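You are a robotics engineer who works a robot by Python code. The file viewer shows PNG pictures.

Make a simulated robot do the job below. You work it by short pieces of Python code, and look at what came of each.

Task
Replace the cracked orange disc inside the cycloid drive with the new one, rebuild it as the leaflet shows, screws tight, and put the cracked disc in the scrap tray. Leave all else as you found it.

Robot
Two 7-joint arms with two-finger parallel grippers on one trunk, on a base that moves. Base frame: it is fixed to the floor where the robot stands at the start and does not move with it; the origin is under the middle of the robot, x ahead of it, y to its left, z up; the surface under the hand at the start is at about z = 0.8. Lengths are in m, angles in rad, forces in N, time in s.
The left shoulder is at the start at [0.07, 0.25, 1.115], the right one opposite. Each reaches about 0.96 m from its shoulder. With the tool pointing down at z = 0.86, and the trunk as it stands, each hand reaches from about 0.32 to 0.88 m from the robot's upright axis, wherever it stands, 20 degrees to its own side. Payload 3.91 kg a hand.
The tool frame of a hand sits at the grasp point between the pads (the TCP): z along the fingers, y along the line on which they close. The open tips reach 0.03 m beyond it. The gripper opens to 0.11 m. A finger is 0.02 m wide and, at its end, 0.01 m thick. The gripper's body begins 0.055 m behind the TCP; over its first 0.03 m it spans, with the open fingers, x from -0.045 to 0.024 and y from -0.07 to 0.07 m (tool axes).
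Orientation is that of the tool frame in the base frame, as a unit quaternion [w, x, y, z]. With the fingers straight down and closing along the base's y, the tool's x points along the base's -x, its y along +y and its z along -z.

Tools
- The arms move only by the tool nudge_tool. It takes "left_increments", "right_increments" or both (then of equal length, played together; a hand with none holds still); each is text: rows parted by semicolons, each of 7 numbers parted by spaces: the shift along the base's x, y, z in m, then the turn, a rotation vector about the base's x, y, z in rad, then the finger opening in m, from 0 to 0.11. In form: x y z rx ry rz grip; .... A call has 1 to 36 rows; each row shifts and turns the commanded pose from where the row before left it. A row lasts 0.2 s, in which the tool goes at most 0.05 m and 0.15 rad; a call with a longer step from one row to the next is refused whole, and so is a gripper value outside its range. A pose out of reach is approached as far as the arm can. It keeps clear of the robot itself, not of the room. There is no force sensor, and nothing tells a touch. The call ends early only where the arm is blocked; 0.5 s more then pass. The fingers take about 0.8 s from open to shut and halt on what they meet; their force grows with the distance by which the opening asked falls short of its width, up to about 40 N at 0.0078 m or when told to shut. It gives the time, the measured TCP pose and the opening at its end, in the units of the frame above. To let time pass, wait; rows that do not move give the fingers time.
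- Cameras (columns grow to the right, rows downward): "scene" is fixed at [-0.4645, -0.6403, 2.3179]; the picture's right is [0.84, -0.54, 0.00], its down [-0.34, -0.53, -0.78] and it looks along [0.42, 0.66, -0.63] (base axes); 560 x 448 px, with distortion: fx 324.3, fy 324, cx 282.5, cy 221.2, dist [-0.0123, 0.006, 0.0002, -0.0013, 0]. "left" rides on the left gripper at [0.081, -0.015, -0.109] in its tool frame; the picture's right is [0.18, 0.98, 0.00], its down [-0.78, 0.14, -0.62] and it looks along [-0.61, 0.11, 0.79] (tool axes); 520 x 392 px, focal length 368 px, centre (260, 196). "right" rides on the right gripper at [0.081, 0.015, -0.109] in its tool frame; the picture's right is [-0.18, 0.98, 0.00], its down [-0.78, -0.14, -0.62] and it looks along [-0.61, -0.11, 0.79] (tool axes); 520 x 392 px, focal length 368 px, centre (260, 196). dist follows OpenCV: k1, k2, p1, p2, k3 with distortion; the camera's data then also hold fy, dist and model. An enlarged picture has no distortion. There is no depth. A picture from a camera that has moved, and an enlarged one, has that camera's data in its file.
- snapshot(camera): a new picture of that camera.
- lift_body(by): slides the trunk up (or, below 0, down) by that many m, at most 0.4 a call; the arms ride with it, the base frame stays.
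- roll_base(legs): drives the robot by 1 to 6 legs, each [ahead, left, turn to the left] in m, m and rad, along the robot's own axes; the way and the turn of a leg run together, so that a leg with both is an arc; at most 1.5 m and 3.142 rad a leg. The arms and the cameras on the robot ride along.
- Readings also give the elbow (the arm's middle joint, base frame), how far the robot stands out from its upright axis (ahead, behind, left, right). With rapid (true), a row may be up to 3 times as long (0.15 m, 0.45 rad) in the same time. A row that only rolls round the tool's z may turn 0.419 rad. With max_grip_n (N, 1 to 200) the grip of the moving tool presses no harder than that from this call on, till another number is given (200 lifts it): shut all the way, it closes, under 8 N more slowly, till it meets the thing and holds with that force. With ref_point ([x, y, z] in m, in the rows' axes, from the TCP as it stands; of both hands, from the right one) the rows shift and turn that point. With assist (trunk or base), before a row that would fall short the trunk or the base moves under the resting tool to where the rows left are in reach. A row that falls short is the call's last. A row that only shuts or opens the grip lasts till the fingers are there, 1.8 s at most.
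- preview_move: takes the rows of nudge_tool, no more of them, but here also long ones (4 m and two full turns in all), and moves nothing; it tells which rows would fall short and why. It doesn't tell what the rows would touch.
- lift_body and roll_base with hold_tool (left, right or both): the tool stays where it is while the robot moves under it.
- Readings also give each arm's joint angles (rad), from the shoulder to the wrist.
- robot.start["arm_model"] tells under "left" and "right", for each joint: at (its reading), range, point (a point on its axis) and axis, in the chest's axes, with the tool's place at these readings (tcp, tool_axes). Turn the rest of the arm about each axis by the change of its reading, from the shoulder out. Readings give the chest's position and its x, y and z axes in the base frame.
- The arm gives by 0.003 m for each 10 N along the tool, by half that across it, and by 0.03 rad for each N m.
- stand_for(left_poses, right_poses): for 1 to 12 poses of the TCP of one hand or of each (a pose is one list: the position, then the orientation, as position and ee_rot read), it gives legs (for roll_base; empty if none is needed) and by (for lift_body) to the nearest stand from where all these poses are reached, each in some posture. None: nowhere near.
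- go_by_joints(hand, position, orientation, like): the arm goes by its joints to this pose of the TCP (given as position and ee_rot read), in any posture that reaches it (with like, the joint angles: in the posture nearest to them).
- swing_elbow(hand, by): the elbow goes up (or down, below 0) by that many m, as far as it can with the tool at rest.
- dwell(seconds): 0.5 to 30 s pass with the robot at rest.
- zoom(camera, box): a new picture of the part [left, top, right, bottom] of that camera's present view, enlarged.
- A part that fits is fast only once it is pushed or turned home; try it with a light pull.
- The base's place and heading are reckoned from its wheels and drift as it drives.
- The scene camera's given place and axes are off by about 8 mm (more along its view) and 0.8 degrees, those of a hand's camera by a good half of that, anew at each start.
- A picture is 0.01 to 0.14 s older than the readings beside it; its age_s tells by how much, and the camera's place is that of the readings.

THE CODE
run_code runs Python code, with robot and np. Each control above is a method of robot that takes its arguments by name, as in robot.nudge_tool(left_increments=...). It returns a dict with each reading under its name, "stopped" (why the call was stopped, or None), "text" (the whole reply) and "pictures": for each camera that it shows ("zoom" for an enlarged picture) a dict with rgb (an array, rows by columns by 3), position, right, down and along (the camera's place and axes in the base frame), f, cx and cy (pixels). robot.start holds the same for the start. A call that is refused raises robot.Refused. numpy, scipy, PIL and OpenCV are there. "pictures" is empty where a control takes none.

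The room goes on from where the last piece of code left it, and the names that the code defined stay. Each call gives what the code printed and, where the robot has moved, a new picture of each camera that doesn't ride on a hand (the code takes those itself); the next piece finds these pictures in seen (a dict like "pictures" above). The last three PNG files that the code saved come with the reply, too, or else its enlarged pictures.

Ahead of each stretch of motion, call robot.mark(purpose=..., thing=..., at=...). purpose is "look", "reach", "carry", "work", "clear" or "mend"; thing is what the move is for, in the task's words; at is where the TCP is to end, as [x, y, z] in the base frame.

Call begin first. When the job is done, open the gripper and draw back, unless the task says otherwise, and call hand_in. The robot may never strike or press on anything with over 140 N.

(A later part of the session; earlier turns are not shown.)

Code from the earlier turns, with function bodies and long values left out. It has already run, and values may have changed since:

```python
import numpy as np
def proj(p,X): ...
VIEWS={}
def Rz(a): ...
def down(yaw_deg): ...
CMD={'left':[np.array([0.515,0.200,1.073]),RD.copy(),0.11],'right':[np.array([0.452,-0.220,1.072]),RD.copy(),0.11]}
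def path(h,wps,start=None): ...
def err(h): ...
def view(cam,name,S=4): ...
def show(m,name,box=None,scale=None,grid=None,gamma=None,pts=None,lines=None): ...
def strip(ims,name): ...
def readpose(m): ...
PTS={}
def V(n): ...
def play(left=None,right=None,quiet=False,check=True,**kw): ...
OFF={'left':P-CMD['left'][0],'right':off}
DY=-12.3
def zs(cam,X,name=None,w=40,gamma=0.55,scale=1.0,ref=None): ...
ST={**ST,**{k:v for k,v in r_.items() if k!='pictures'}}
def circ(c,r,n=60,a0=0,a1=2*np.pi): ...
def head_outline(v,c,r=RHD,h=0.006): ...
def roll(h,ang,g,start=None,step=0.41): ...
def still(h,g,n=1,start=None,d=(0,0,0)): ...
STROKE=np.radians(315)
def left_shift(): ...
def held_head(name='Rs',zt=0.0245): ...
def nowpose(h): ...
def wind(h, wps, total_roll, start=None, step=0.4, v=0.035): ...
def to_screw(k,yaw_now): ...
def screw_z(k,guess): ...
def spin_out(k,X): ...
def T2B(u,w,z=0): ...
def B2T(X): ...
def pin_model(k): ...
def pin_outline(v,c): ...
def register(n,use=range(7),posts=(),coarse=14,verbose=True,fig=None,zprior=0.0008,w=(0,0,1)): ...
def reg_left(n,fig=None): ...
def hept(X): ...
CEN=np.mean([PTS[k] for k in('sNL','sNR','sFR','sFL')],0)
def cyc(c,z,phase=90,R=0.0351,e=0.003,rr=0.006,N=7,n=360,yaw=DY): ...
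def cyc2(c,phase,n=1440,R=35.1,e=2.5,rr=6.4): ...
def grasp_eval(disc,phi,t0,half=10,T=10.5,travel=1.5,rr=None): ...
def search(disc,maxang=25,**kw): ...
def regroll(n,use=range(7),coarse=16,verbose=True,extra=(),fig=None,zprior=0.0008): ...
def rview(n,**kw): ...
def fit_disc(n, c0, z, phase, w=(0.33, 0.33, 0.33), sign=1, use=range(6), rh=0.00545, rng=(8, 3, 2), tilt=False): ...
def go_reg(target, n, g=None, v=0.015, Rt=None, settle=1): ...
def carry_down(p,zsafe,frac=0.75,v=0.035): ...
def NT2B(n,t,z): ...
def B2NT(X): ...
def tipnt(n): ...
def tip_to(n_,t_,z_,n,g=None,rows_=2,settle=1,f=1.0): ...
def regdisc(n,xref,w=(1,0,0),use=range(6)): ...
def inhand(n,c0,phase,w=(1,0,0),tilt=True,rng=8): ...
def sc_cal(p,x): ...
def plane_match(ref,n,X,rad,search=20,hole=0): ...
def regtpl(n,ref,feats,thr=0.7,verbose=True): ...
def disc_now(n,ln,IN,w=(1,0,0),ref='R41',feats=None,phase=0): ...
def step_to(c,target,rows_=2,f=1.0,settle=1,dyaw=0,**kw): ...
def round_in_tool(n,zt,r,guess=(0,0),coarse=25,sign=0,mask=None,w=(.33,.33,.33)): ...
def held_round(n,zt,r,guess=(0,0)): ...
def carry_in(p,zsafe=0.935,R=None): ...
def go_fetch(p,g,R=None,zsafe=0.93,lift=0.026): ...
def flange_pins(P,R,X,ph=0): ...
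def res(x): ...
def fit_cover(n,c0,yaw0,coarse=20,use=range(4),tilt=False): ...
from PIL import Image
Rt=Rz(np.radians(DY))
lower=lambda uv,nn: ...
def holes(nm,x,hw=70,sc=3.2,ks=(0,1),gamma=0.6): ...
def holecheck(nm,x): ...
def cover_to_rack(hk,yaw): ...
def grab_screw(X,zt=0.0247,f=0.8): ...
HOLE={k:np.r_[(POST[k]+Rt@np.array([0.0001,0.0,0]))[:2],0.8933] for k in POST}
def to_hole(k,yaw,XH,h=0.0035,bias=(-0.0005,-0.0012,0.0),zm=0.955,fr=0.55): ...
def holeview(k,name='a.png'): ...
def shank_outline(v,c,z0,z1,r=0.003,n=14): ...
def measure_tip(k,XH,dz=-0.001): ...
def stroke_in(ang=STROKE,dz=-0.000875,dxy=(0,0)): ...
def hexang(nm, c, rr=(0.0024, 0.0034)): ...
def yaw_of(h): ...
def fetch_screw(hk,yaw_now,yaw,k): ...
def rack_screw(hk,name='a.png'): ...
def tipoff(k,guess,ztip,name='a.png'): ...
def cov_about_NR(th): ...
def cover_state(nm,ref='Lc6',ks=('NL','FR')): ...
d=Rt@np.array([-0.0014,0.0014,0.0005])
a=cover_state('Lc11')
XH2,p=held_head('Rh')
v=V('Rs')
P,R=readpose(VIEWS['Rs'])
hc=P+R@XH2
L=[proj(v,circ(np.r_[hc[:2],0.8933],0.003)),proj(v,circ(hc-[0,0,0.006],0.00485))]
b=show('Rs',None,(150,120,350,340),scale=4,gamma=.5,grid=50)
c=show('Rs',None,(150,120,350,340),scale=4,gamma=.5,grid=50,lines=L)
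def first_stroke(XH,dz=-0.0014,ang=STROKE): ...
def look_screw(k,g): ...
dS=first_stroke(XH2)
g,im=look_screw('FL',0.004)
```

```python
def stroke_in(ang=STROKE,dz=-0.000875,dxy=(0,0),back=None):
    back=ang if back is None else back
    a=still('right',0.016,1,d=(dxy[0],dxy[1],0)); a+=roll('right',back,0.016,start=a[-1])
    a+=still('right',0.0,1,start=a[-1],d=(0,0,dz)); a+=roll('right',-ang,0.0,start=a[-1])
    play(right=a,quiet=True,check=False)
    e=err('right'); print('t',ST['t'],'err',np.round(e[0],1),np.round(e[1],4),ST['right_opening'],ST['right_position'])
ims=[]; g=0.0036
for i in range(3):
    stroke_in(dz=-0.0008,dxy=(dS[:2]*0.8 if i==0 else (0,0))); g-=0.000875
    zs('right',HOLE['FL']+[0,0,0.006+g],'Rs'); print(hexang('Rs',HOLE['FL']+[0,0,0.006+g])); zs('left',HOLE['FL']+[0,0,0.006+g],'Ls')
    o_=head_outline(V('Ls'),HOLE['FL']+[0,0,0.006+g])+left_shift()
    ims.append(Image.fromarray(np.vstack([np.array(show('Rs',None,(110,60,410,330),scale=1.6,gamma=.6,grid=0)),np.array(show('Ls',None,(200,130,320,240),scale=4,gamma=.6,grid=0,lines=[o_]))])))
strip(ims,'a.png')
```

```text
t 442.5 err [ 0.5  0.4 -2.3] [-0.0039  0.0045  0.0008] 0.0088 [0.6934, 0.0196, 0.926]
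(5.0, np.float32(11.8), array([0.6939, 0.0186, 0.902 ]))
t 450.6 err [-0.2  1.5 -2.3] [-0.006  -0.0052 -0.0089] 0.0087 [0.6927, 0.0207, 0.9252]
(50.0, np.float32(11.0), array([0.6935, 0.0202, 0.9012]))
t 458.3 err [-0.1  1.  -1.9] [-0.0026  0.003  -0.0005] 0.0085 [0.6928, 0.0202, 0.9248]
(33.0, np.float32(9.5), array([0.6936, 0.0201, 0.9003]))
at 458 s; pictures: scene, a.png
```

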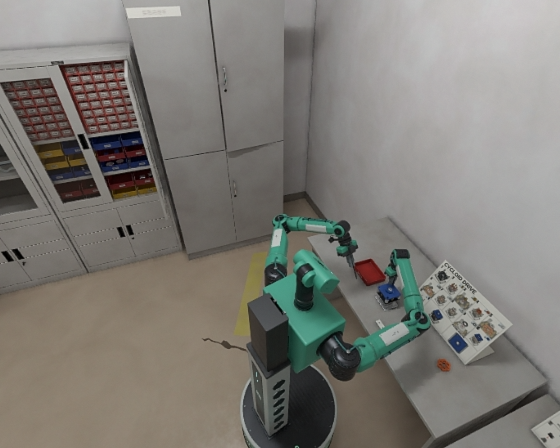

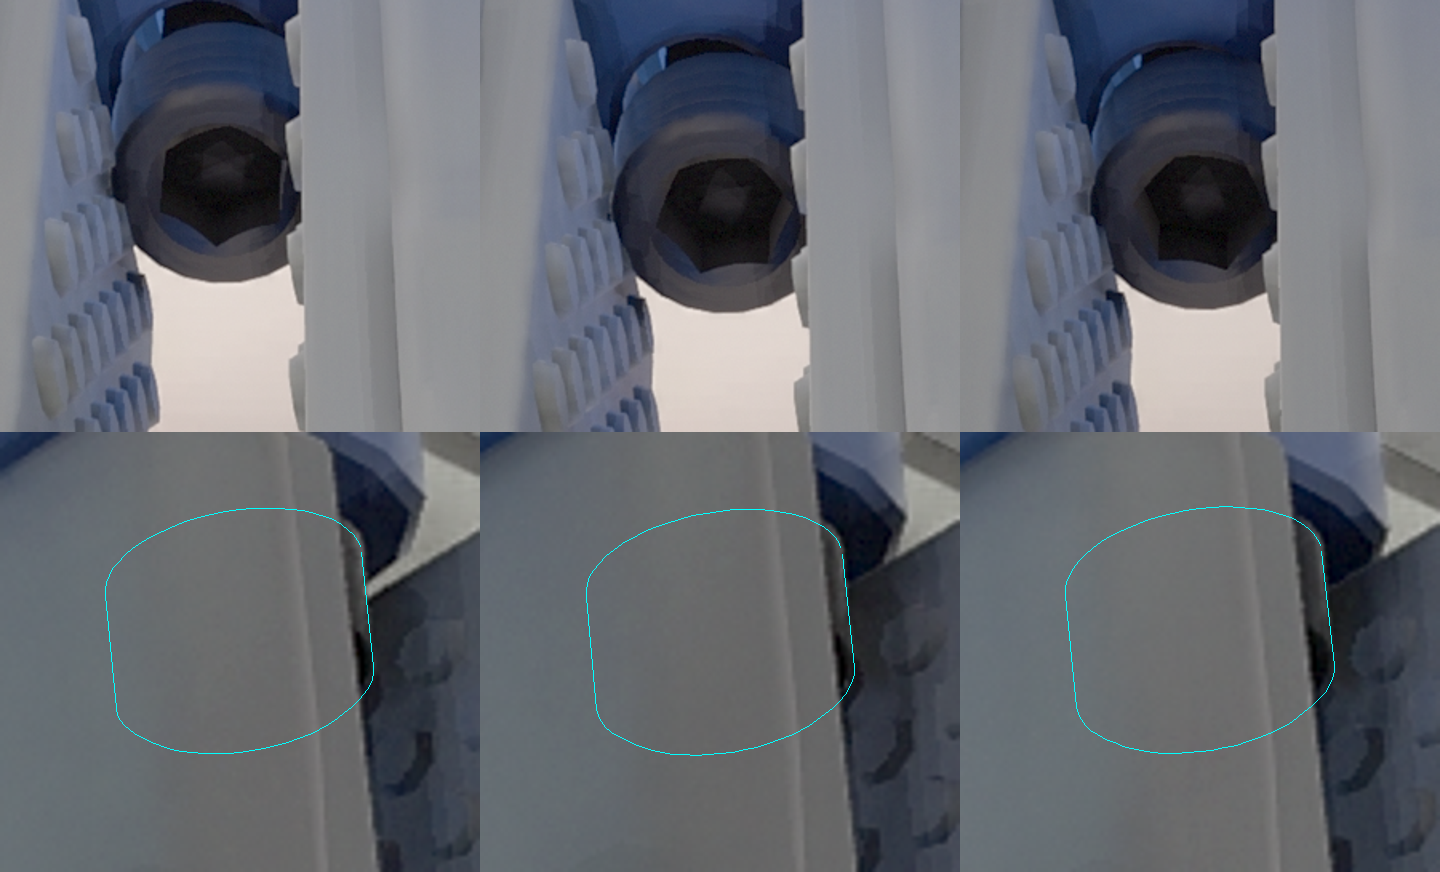

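```python
robot.mark(purpose='mend',thing='blue cover, swung out of line',at=[CEN[0],CEN[1],0.9185])
a=still('right',0.02,1); a+=path('right',[dict(d=(0,0,0.022),n=1)],start=a[-1])
pc=np.array([0.6463,-0.0112,0.9185])
w_=wind('right',[np.r_[pc[:2],0.950]],np.radians(DY-1.0+278),start=a[-1])
n=len(w_); w_=[(P,R,0.02+0.09*min(1,(i+1)/(n*0.7))) for i,(P,R,g_) in enumerate(w_)]
a+=w_; a+=path('right',[dict(p=pc,n=3),dict(n=1)],start=a[-1])
play(right=a,rapid=True)
im=cover_state('Lc12'); g,p=screw_z('sFL',0.001); g2,p2=screw_z('sNR',0.0)
view('right','R93')
strip([im,show('R93',None,box=(200,0,1800,1200),gamma=0.7,scale=0.6)],'a.png')
```

```text
t=462.7 right pos [ 0.6443 -0.009   0.9179] err mm [-2.   2.2 -0.6] rot [-0.0002 -0.002   0.0015] open 0.1087 q [1.513, 0.26, -1.48, 1.384, -1.644, 1.632, -1.789]
Lc12 NL [1.15 0.59] across 1.23 along 0.39 q 0.35
Lc12 FR [-0.85 -1.62] across -1.75 along 0.55 q 0.47
Lc12 shaft [  1.1846  -1.5191 907.7   ] 0.17061219059338753
sFL rise mm -0.21 lateral [0.54 0.48] q 0.93
sNR rise mm 0.10 lateral [-0.03 -0.01] q 0.12
at 463 s; pictures: scene, a.png
```

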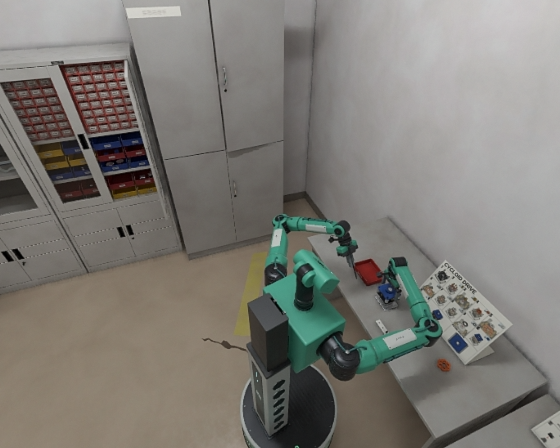

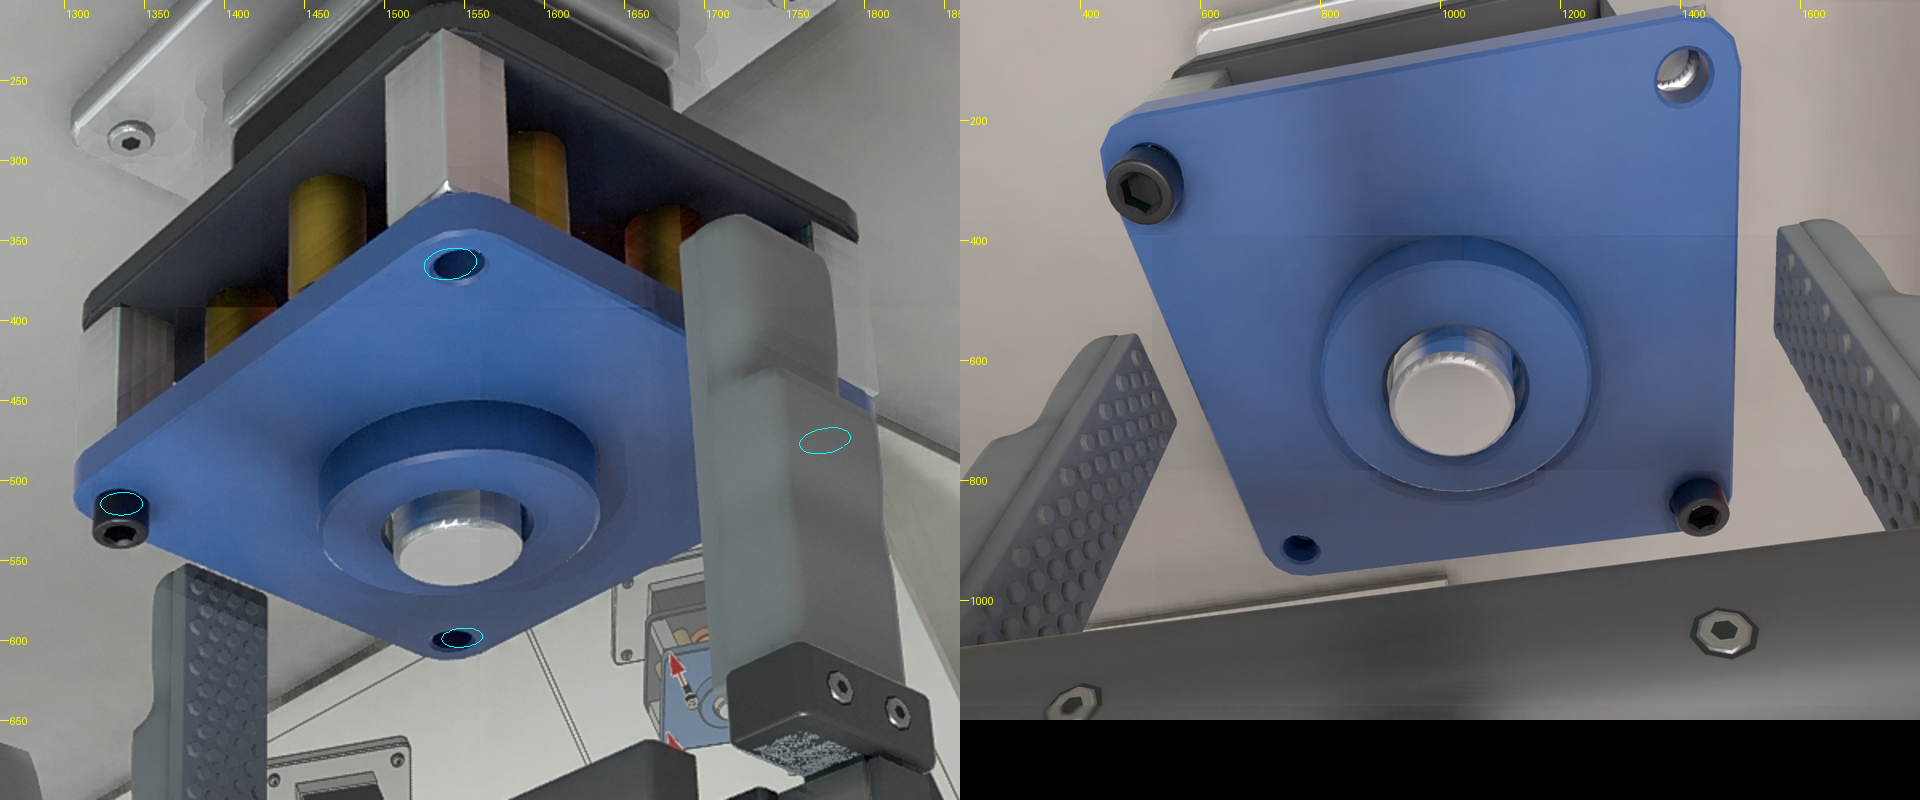

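```python
rws=path('right',[dict(n=1,g=0.0,gnow=True),dict(R=down(DY+0.15),n=2,ease=False),dict(n=1)])
play(right=rws,max_grip_n=30)
im=cover_state('Lc13'); view('right','R94')
P,R=nowpose('right'); 
xr,pr=fit_cover('R94',np.r_[CEN[:2],0.8933],DY,coarse=30,use=[1,3])
row=holecheck('R94',xr)
strip([im,row[0]],'a.png')
```

```text
t=464.0 right pos [ 0.6445 -0.0089  0.9169] err mm [-1.8  2.3 -1.6] rot [-0.0058  0.0026 -0.0123] open 0.0935 q [1.513, 0.258, -1.482, 1.382, -1.642, 1.635, -1.796]
Lc13 NL [0.69 0.59] across 0.91 along 0.07 q 0.32
Lc13 FR [-0.87 -1.33] across -1.55 along 0.33 q 0.36
Lc13 shaft [  0.9817  -1.2755 907.7   ] 0.107168938526088
R94 cover [ -0.3607  -0.0989 893.2356] yaw-DY -1.12 res [ 0. -0.  0.  0.] [(np.float64(0.6), np.float64(-0.3)), (np.float64(0.2), np.float64(-1.6))]
NL cover hole rel POST [0.4284 0.6323 7.9356]
NR cover hole rel POST [-1.1327  0.6242  7.9356]
at 464 s; pictures: scene, a.png
```

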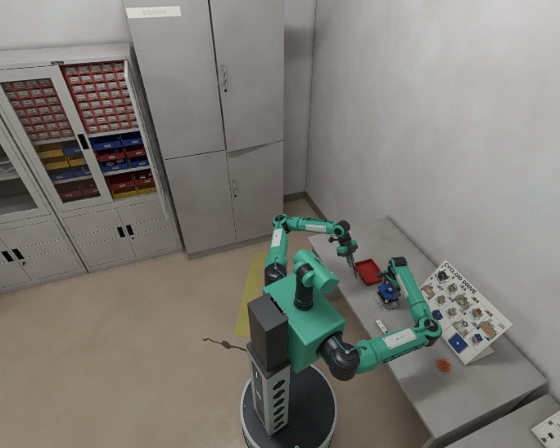

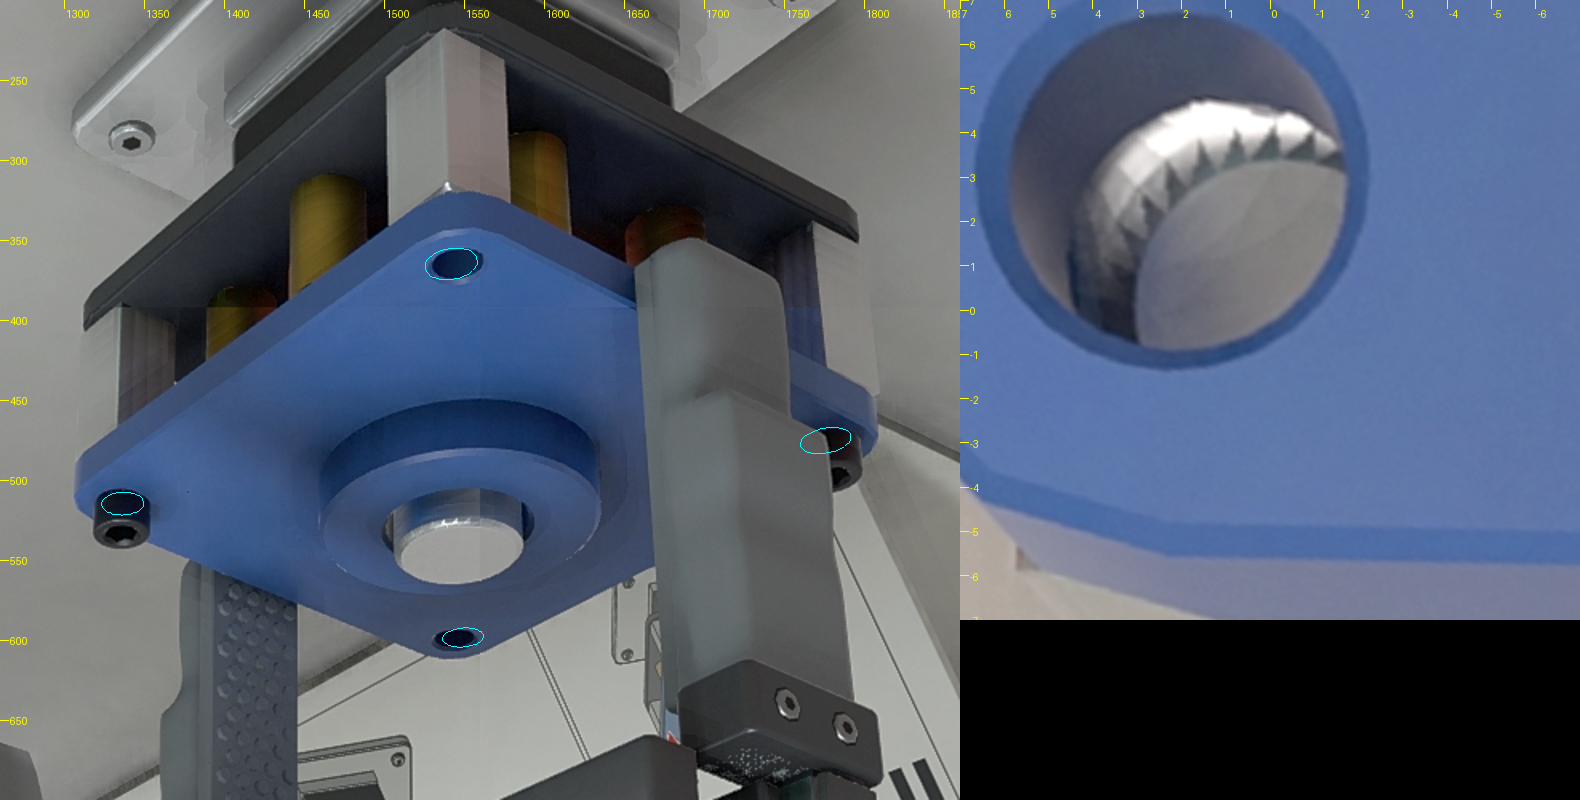

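```python
d=Rt@np.array([0.0010,-0.0010,0.0003])
play(right=path('right',[dict(d=d,R=down(DY+1.35),n=2,ease=False),dict(n=1)]),max_grip_n=200)
def cover_all(ln,rn):
    im=cover_state(ln); view('right',rn)
    xr,pr=fit_cover(rn,np.r_[CEN[:2],0.8933],DY,coarse=30,use=[1,3])
    row=holecheck(rn,xr); strip([im,row[0]],'a.png')
cover_all('Lc14','R95')
```

```text
t=464.7 right pos [ 0.6441 -0.0084  0.917 ] err mm [-3.   4.  -1.8] rot [-0.002   0.0002 -0.0214] open 0.0932 q [1.513, 0.258, -1.482, 1.382, -1.642, 1.634, -1.81]
Lc14 NL [-0.34  0.63] across 0.21 along -0.69 q 0.33
Lc14 FR [-0.77 -0.42] across -0.84 along -0.25 q 0.63
Lc14 shaft [  0.4502  -0.7912 907.7   ] 0.14909269179590545
R95 cover [ -1.2581   0.1175 893.2617] yaw-DY -0.38 res [-0. -0.  0.  0.] [(np.float64(0.71), np.float64(0.3)), (np.float64(0.19), np.float64(-1.5))]
NL cover hole rel POST [-0.9802  0.3507  7.9617]
NR cover hole rel POST [-1.5321  0.3294  7.9617]
at 465 s; pictures: scene, a.png
```

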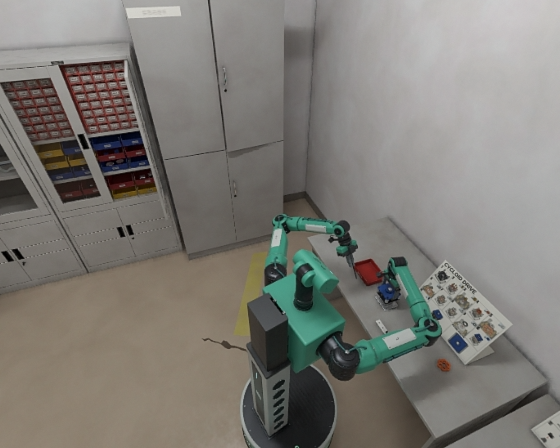

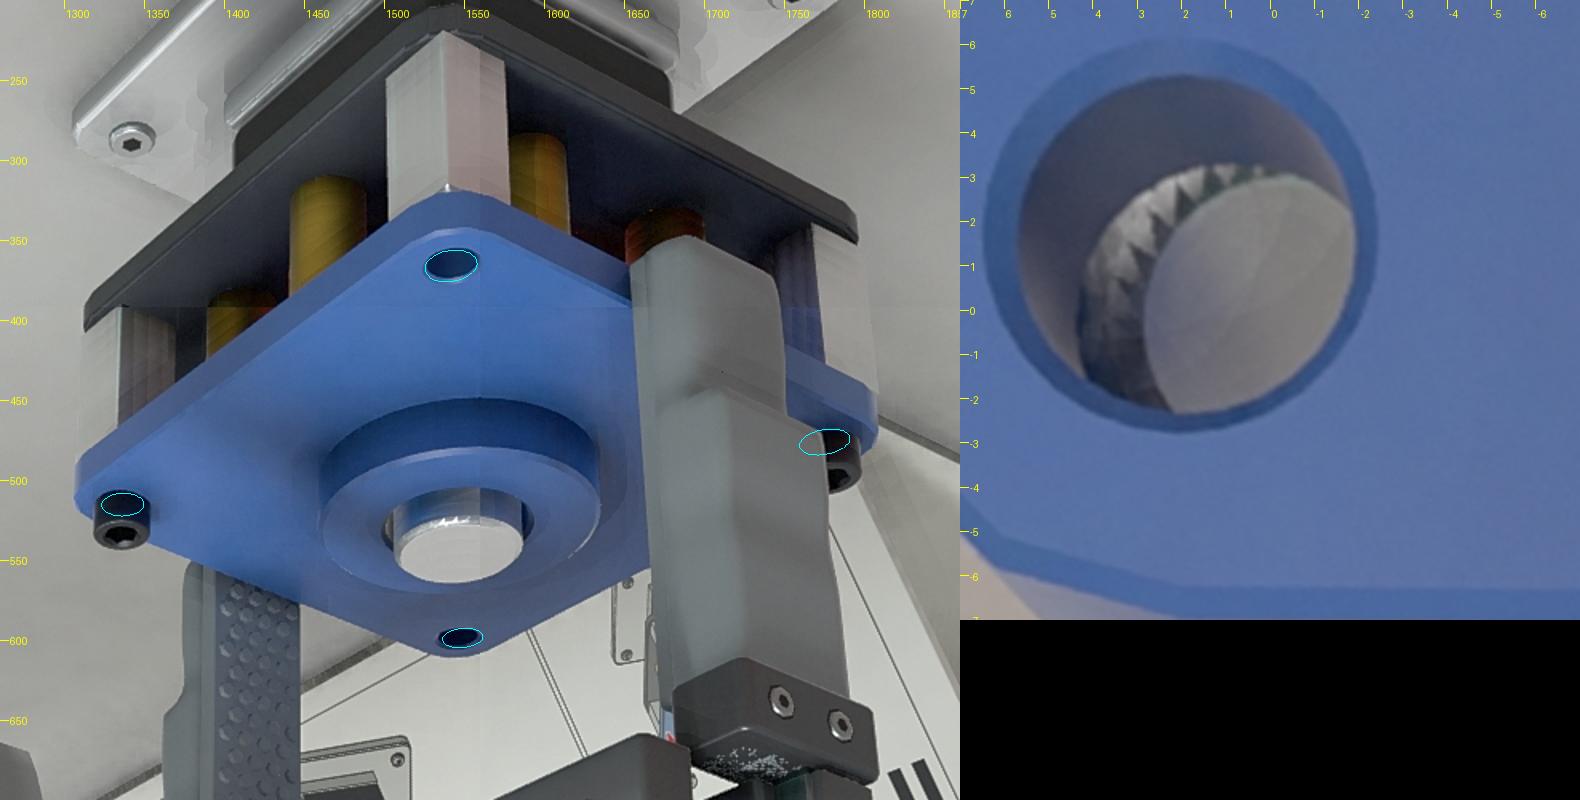

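```python
d=Rt@np.array([0.0020,-0.0012,0.0])
play(right=path('right',[dict(d=d,R=down(DY+2.7),n=2,ease=False),dict(n=1)]))
cover_all('Lc15','R96')
```

```text
t=465.4 right pos [ 0.6442 -0.0092  0.9173] err mm [-4.6  4.8 -1.5] rot [ 0.0005  0.006  -0.0368] open 0.0932 q [1.513, 0.26, -1.482, 1.379, -1.637, 1.634, -1.822]
Lc15 NL [-0.93  0.52] across -0.29 along -1.02 q 0.32
Lc15 FR [-0.87  0.28] across -0.42 along -0.81 q 0.53
Lc15 shaft [  0.1233  -0.4275 907.7   ] 0.13097680855229066
R96 cover [ -1.0631  -0.4069 893.6115] yaw-DY 0.02 res [ 0. -0.  0.  0.] [(np.float64(0.76), np.float64(0.6)), (np.float64(0.2), np.float64(-1.6))]
NL cover hole rel POST [-1.0627 -0.4496  8.3115]
NR cover hole rel POST [-1.0613 -0.4726  8.3115]
at 465 s; pictures: scene, a.png
```

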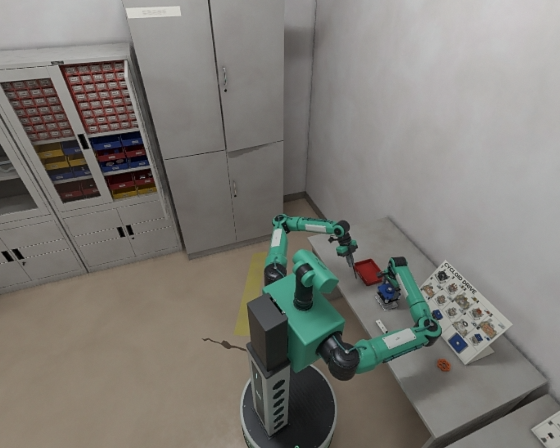

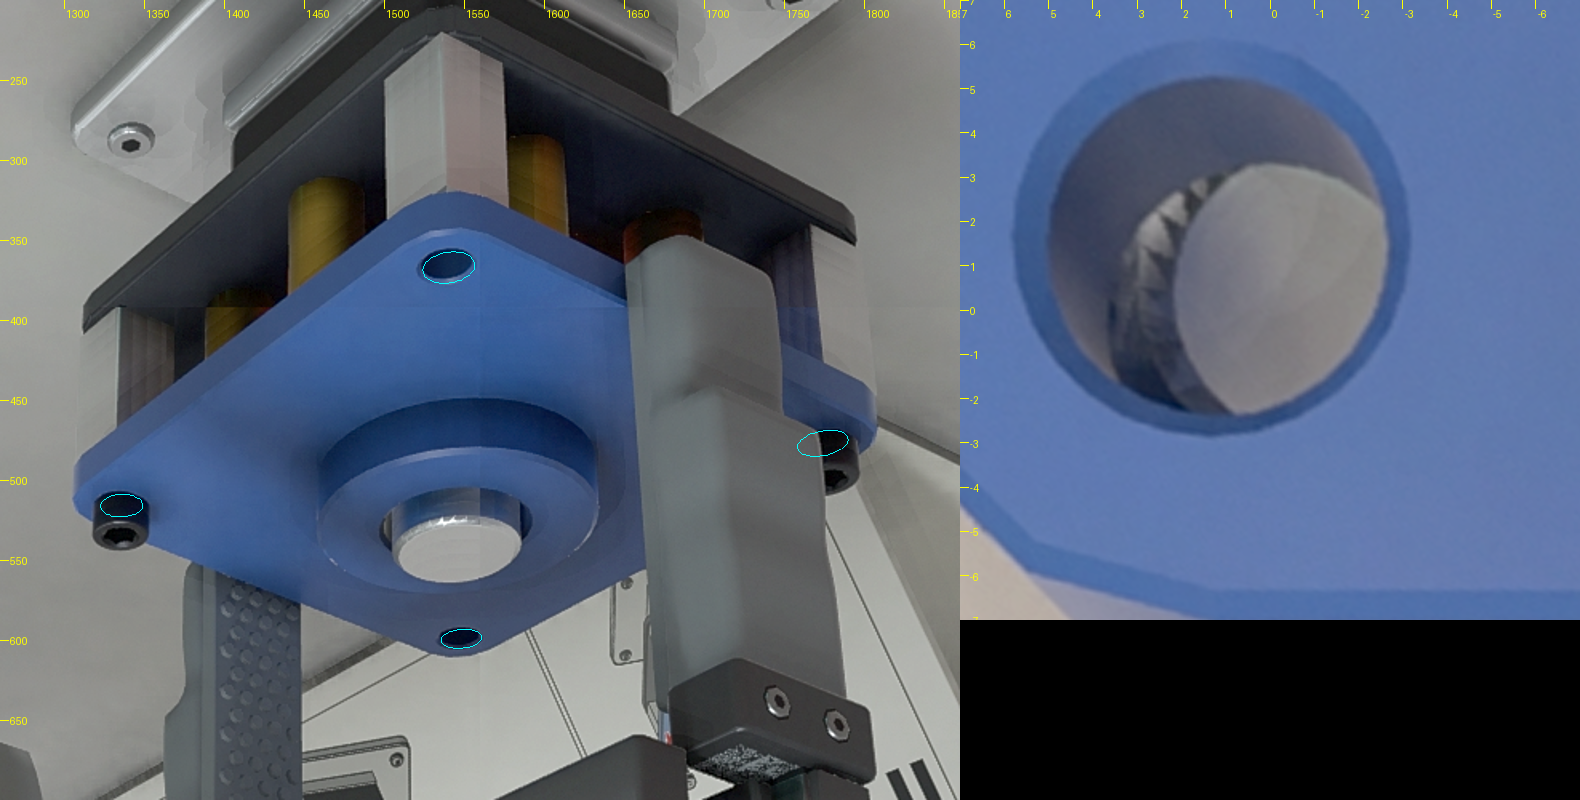

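```python
play(right=path('right',[dict(p=(0.6462,-0.0112,0.9185),R=down(DY-1.2),n=3),dict(n=1)]))
cover_all('Lc16','R97')
```

```text
t=466.5 right pos [ 0.6452 -0.0086  0.9188] err mm [-1.   2.6  0.3] rot [0.0029 0.0077 0.0132] open 0.0932 q [1.513, 0.258, -1.48, 1.379, -1.639, 1.635, -1.803]
Lc16 NL [0.71 0.41] across 0.80 along 0.21 q 0.19
Lc16 FR [-0.72 -1.27] across -1.41 along 0.38 q 0.67
Lc16 shaft [  0.171   -0.5279 907.7   ] 0.14624342493387715
R97 cover [ -0.6424  -0.226  893.997 ] yaw-DY -1.13 res [-0. -0.  0.  0.] [(np.float64(0.56), np.float64(0.3)), (np.float64(0.18), np.float64(-1.5))]
NL cover hole rel POST [0.1509 0.5091 8.697 ]
NR cover hole rel POST [-1.4184  0.5012  8.697 ]
at 467 s; pictures: scene, a.png
```

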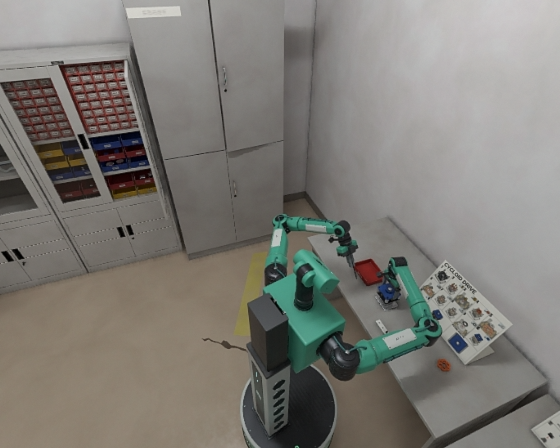

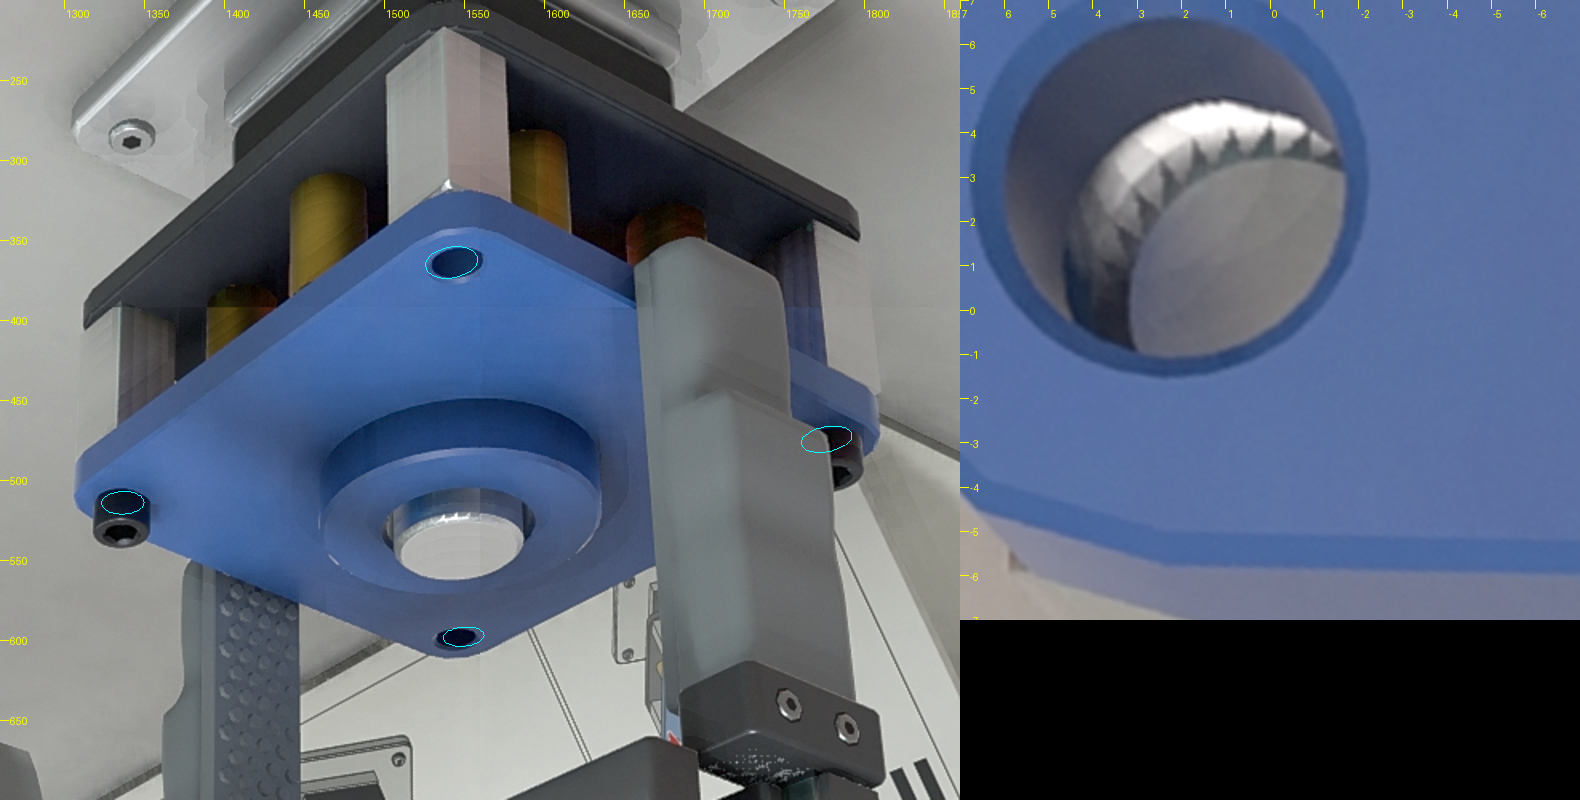

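```python
play(right=path('right',[dict(d=Rt@np.array([-0.0003,0.0003,0]),R=down(DY+0.95),n=2,ease=False),dict(n=1)]))
cover_all('Lc17','R98')
```

```text
t=467.2 right pos [ 0.645  -0.0083  0.9187] err mm [-1.   2.5  0.2] rot [-0.0016  0.0042 -0.0164] open 0.0932 q [1.513, 0.257, -1.48, 1.379, -1.639, 1.635, -1.81]
Lc17 NL [0.21 0.4 ] across 0.43 along -0.14 q 0.32
Lc17 FR [-0.65 -0.48] across -0.80 along -0.12 q 0.55
Lc17 shaft [  0.1479  -0.4303 907.7   ] 0.14803654154790602
R98 cover [ -0.603    0.4303 894.2258] yaw-DY -0.64 res [0. 0. 0. 0.] [(np.float64(0.45), np.float64(0.2)), (np.float64(0.21), np.float64(-1.5))]
NL cover hole rel POST [-0.1473  0.8382  8.9258]
NR cover hole rel POST [-1.0518  0.82    8.9258]
at 467 s; pictures: scene, a.png
```

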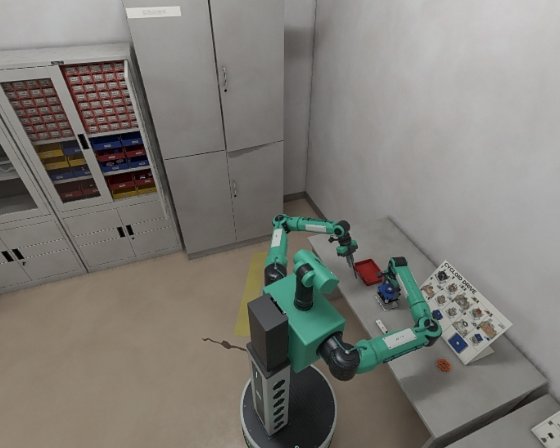

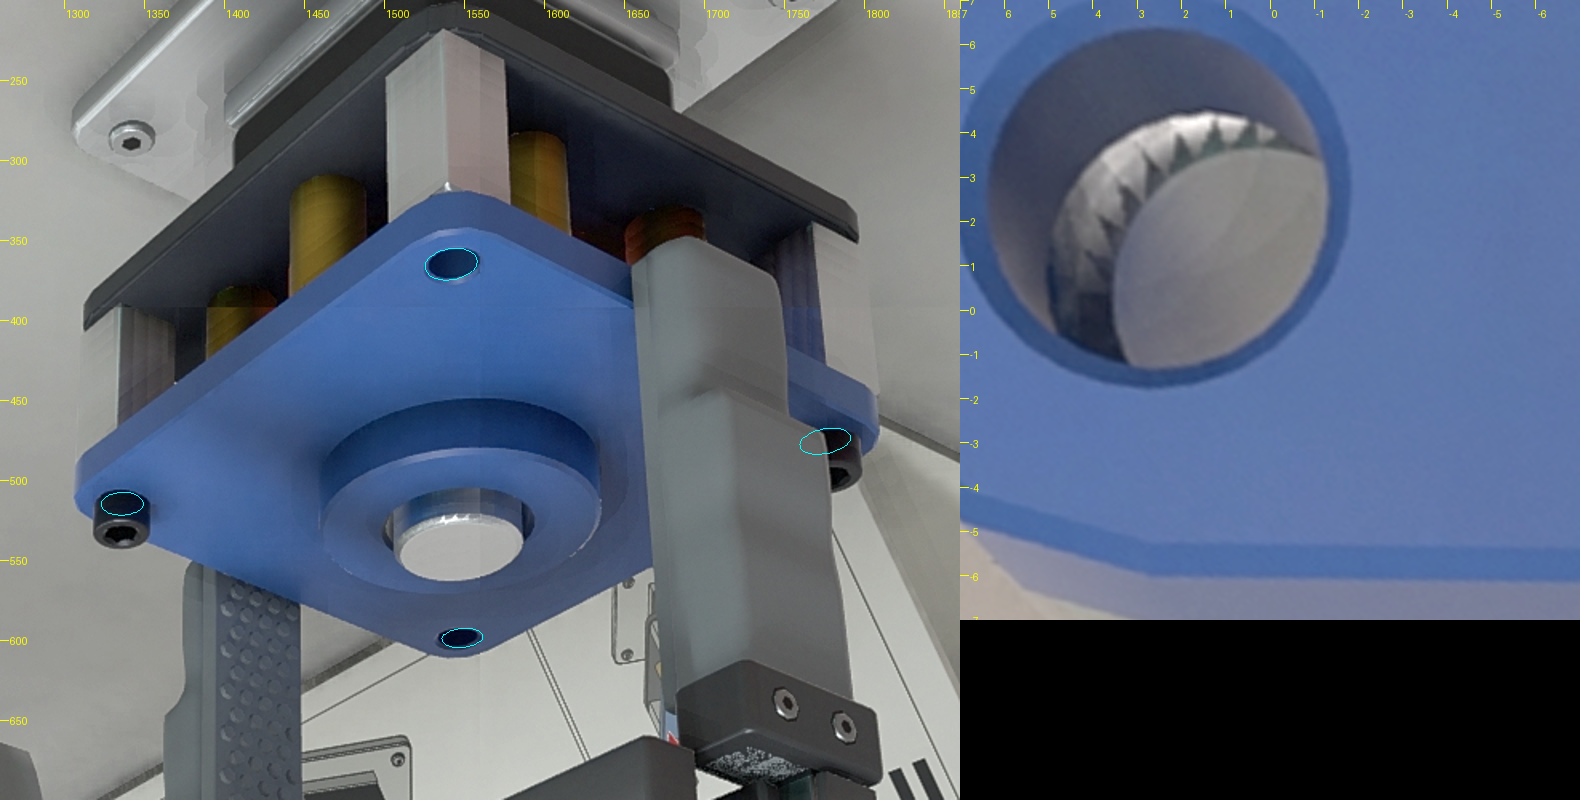

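```python
def cover_to_rack(hk,yaw):
    p=np.r_[PTS[hk][:2],0.858]-OFF['right']+[-0.0004,-0.0010,0]
    P0=CMD['right'][0]; D=np.linalg.norm((p-P0)[:2]); fr=min(0.7,0.135/D)
    return path('right',[dict(n=1,g=0.108,gnow=True),dict(d=(0,0,0.036),n=2,ease=False),
        dict(p=np.r_[P0[:2]+fr*(p-P0)[:2],0.955],ease=False,v=0.035,g=0.04,R=down(DY+0.55*(yaw-DY)),w=0.145),
        dict(p=p+[0,0,0.03],ease=False,v=0.035,g=0.02,R=down(yaw),w=0.145),dict(p=p,n=2,ease=False),dict(n=1)])
rws=cover_to_rack('h2',49)
robot.mark(purpose='clear',thing='blue cover',at=list(rws[2][0]))
play(right=rws[:3],quiet=True)
robot.mark(purpose='reach',thing='screw in the rack',at=[PTS['h2'][0],PTS['h2'][1],0.8475])
play(right=rws[3:])
zs('right',np.r_[PTS['h2'][:2],0.8226],'Rs'); X,H=rack_screw('h2','b.png')
im=cover_state('Lc18'); g,p=screw_z('sFL',0.001); g2,p2=screw_z('sNR',0.0); im.save('a.png')
```

```text
t=471.2 right pos [ 0.4929 -0.1566  0.855 ] err mm [ 1.   0.6 -2.7] rot [0.001  0.0026 0.0005] open 0.02 q [1.374, 0.75, -1.534, 2.051, -1.745, 1.55, -2.698]
head [-1.2003  0.0317 32.751 ] q 0.31 hole [-1.3818  0.3431 45.251 ] q 0.16 lean deg [ 0.832  -1.4276]
Lc18 NL [-0.01  0.4 ] across 0.28 along -0.30 q 0.24
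Lc18 FR [-0.73 -0.36] across -0.77 along -0.26 q 0.50
Lc18 shaft [  0.2527  -0.6012 907.7   ] 0.1212296774912767
sFL rise mm 0.82 lateral [-0.01 -0.01] q 0.17
sNR rise mm 0.14 lateral [0.05 0.02] q 0.06
at 471 s; pictures: scene, b.png, a.png
```

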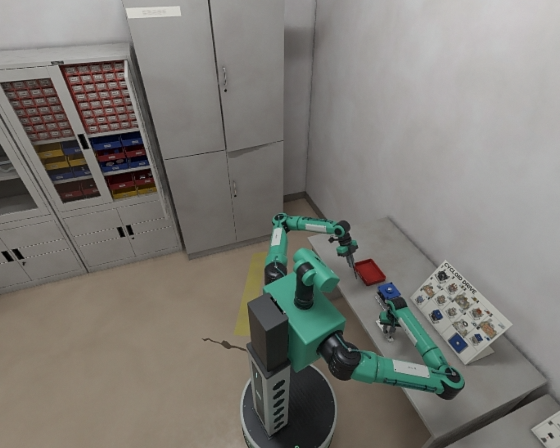

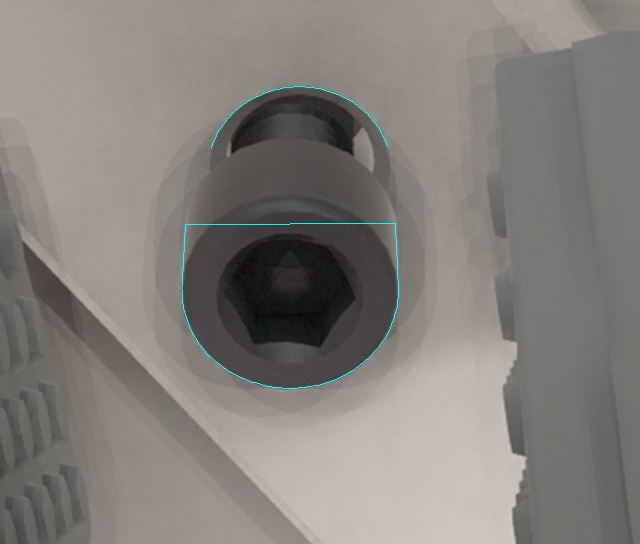

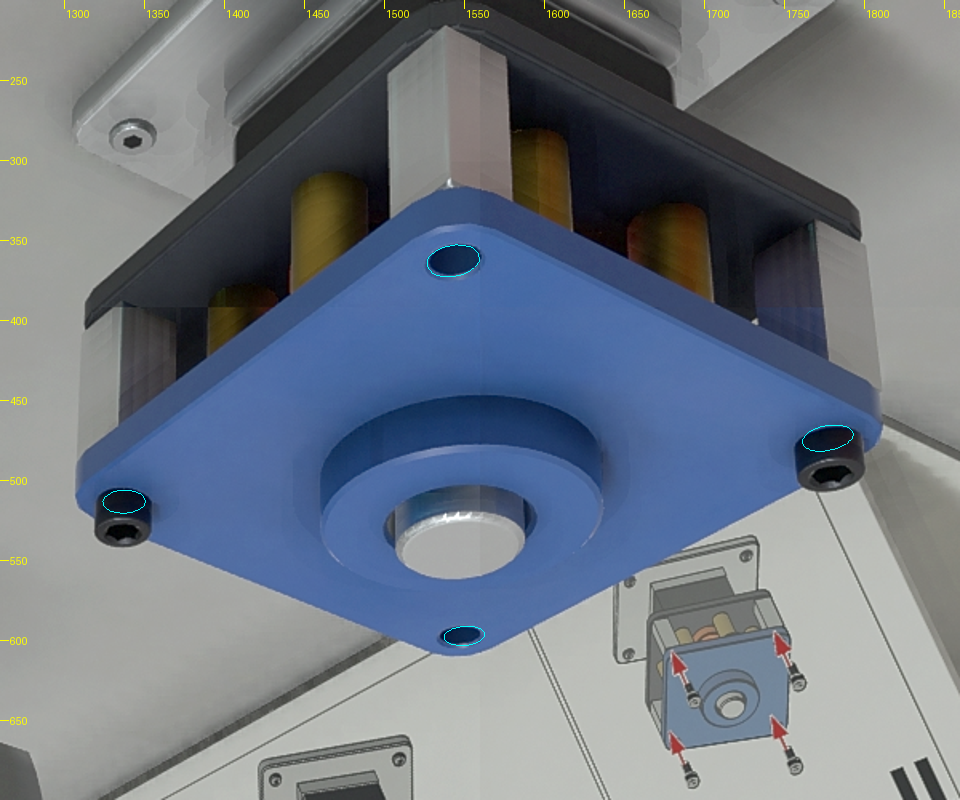

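```python
X2=X.copy(); X2[2]=0.0334
XH,p=grab_screw(X2,f=0.7)
assert 0.007<ST['right_opening']<0.0095
POSTH={k:v.copy() for k,v in HOLE.items()}
HOLE['NL']=POSTH['NL']+Rt@np.array([0.0,0.0006,0]); HOLE['FR']=POSTH['FR']+Rt@np.array([-0.0007,-0.0002,0])
to_hole('NL',49,XH,h=0.0035,bias=(0.0003,-0.0018,0.0),zm=0.957,fr=0.5)
o=measure_tip('NL',XH)
```

```text
t=472.5 right pos [ 0.4912 -0.1553  0.8478] err mm [-1.2  1.3 -1.2] rot [-0.0017  0.0036  0.0005] open 0.0088 q [1.363, 0.747, -1.541, 2.047, -1.758, 1.543, -2.697]
held head mm [-0.1377  0.0831 24.7   ] dr -0.20 q 0.36
t=475.3 right pos [0.6171 0.0379 0.9364] err mm [-0.6  2.3 -2.8] rot [-0.0017  0.0036  0.0032] open 0.0088 q [1.524, 0.178, -1.471, 1.398, -1.632, 1.655, -2.782]
by readings [0.113  0.7423 0.5794]
Rs hole shift [ 2.  -2.1] q 0.71 dir [-0.61  0.79] off 0.10
Ls hole shift [5.1 0.6] q 0.55 dir [0.84 0.54] off -0.98
axis - hole mm [-0.84 -0.52]
at 475 s; pictures: scene, a.png
```

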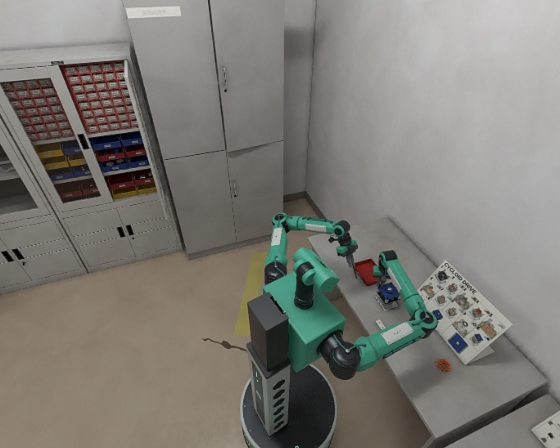

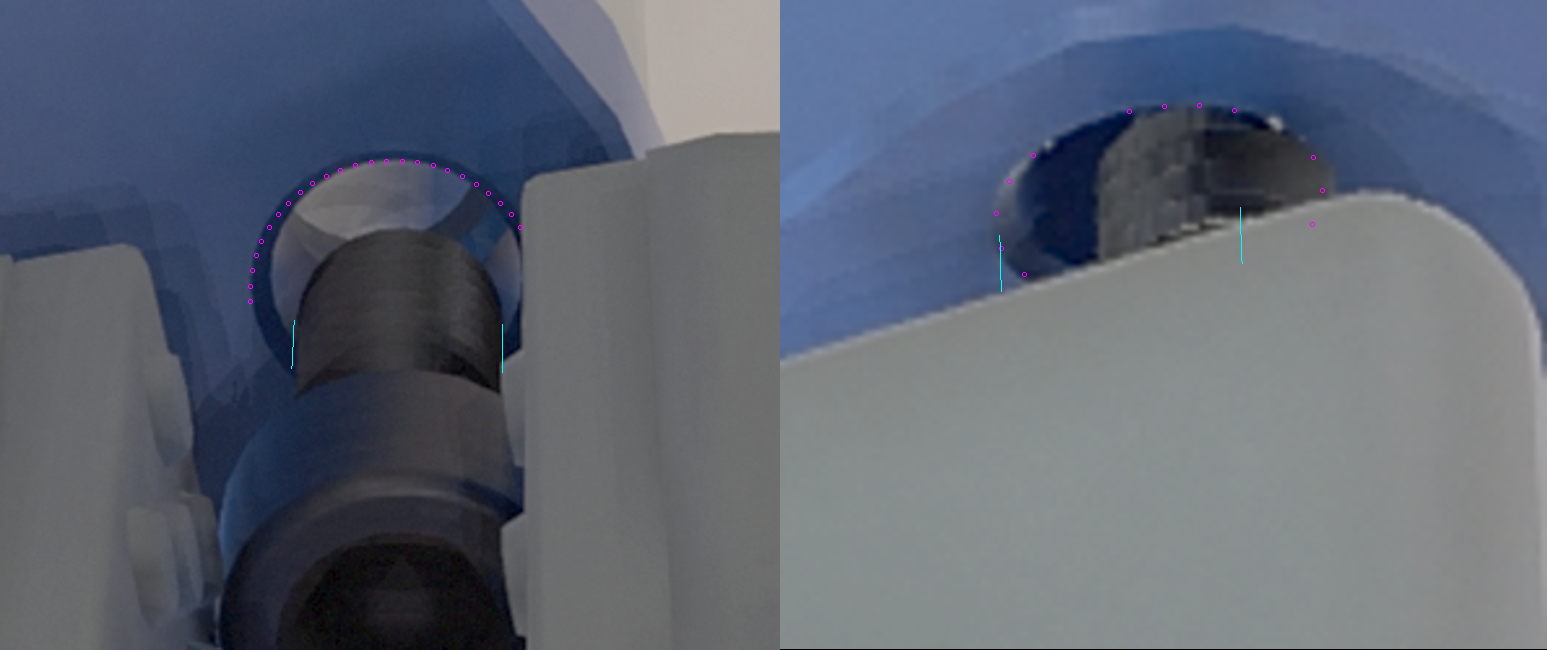

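```python
P0=CMD['right'][0]; d=np.array([-0.0008,-0.0009,0])
play(right=path('right',[dict(d=d,n=1),dict(p=np.r_[(P0+d)[:2],0.9298],n=3,ease=False),dict(n=1)]))
holeview('NL'); XH2,p=held_head('Rh')
P,R=nowpose('right'); print((B2T(P+R@XH2)-B2T(POSTH['NL']))*1000)
```

```text
t=476.4 right pos [0.6174 0.0363 0.9281] err mm [ 0.5  1.6 -1.7] rot [-0.0017  0.0036  0.0005] open 0.0088 q [1.513, 0.183, -1.477, 1.407, -1.641, 1.644, -2.779]
held head mm [ 0.0211  0.1331 24.5   ] dr -0.20 q 0.36
[ 0.4148 -0.7124 10.5136]
at 476 s; pictures: scene, a.png
```

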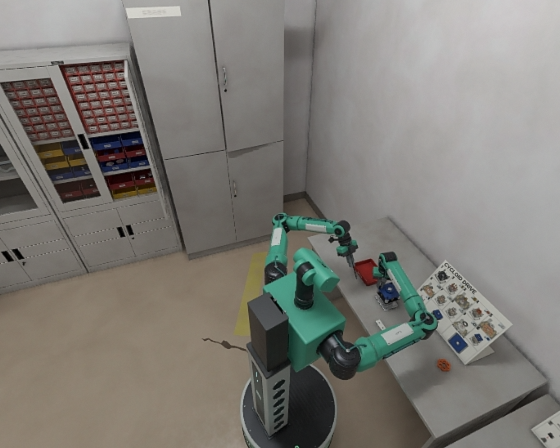

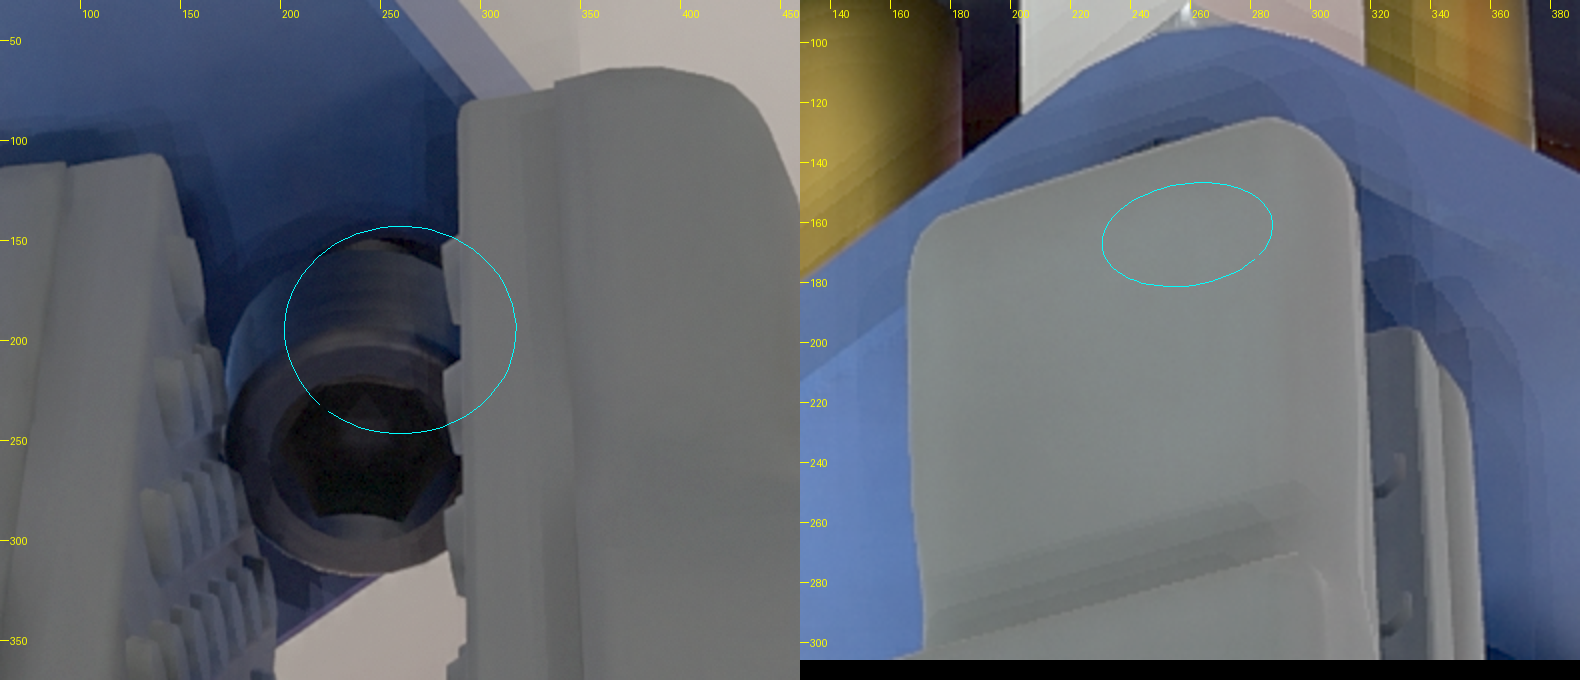

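```python
robot.mark(purpose='work',thing='screw in the near left corner',at=[HOLE['NL'][0],HOLE['NL'][1],0.925])
play(right=still('right',0.0,1,d=(0,0,-0.0009))+roll('right',-STROKE,0.0,start=(CMD['right'][0]+[0,0,-0.0009],CMD['right'][1],0.0)),check=False)
def shot(k,g):
    c=POSTH[k]+[0,0,0.006+g]; zs('right',c,'Rs'); print(hexang('Rs',c)); zs('left',c,'Ls')
    o_=head_outline(V('Ls'),c)+left_shift()
    return Image.fromarray(np.vstack([np.array(show('Rs',None,(110,60,410,330),scale=1.6,gamma=.6,grid=0)),np.array(show('Ls',None,(200,130,320,240),scale=4,gamma=.6,grid=0,lines=[o_]))]))
g=0.0033; ims=[shot('NL',g)]
for i in range(3):
    stroke_in(dz=-0.0008); g-=0.000875; ims.append(shot('NL',g))
strip(ims,'a.png')
```

```text
t=480.0 right pos [0.6167 0.0373 0.9271] err mm [-0.2  2.6 -1.8] rot [-0.0012 -0.0071 -0.0019] open 0.0087 q [1.398, 0.166, -1.316, 1.415, -1.789, 1.761, 2.709]
(48.0, np.float32(12.9), array([0.617 , 0.0363, 0.9026]))
t 487.7 err [-0.2  1.7 -1.6] [-0.0042 -0.0016 -0.0033] 0.0081 [0.6167, 0.0364, 0.9265]
(31.0, np.float32(17.4), array([0.6178, 0.0368, 0.9017]))
t 495.5 err [-0.3  1.9 -1.3] [-0.0026 -0.0058 -0.0033] 0.0087 [0.6166, 0.0366, 0.926]
(22.0, np.float32(14.6), array([0.6177, 0.0367, 0.9008]))
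t 503.3 err [ 0.4  1.  -2. ] [-0.0026 -0.0058 -0.0061] 0.0088 [0.6173, 0.0357, 0.9245]
(12.0, np.float32(14.6), array([0.6176, 0.037 , 0.9   ]))
at 503 s; pictures: scene, a.png
```

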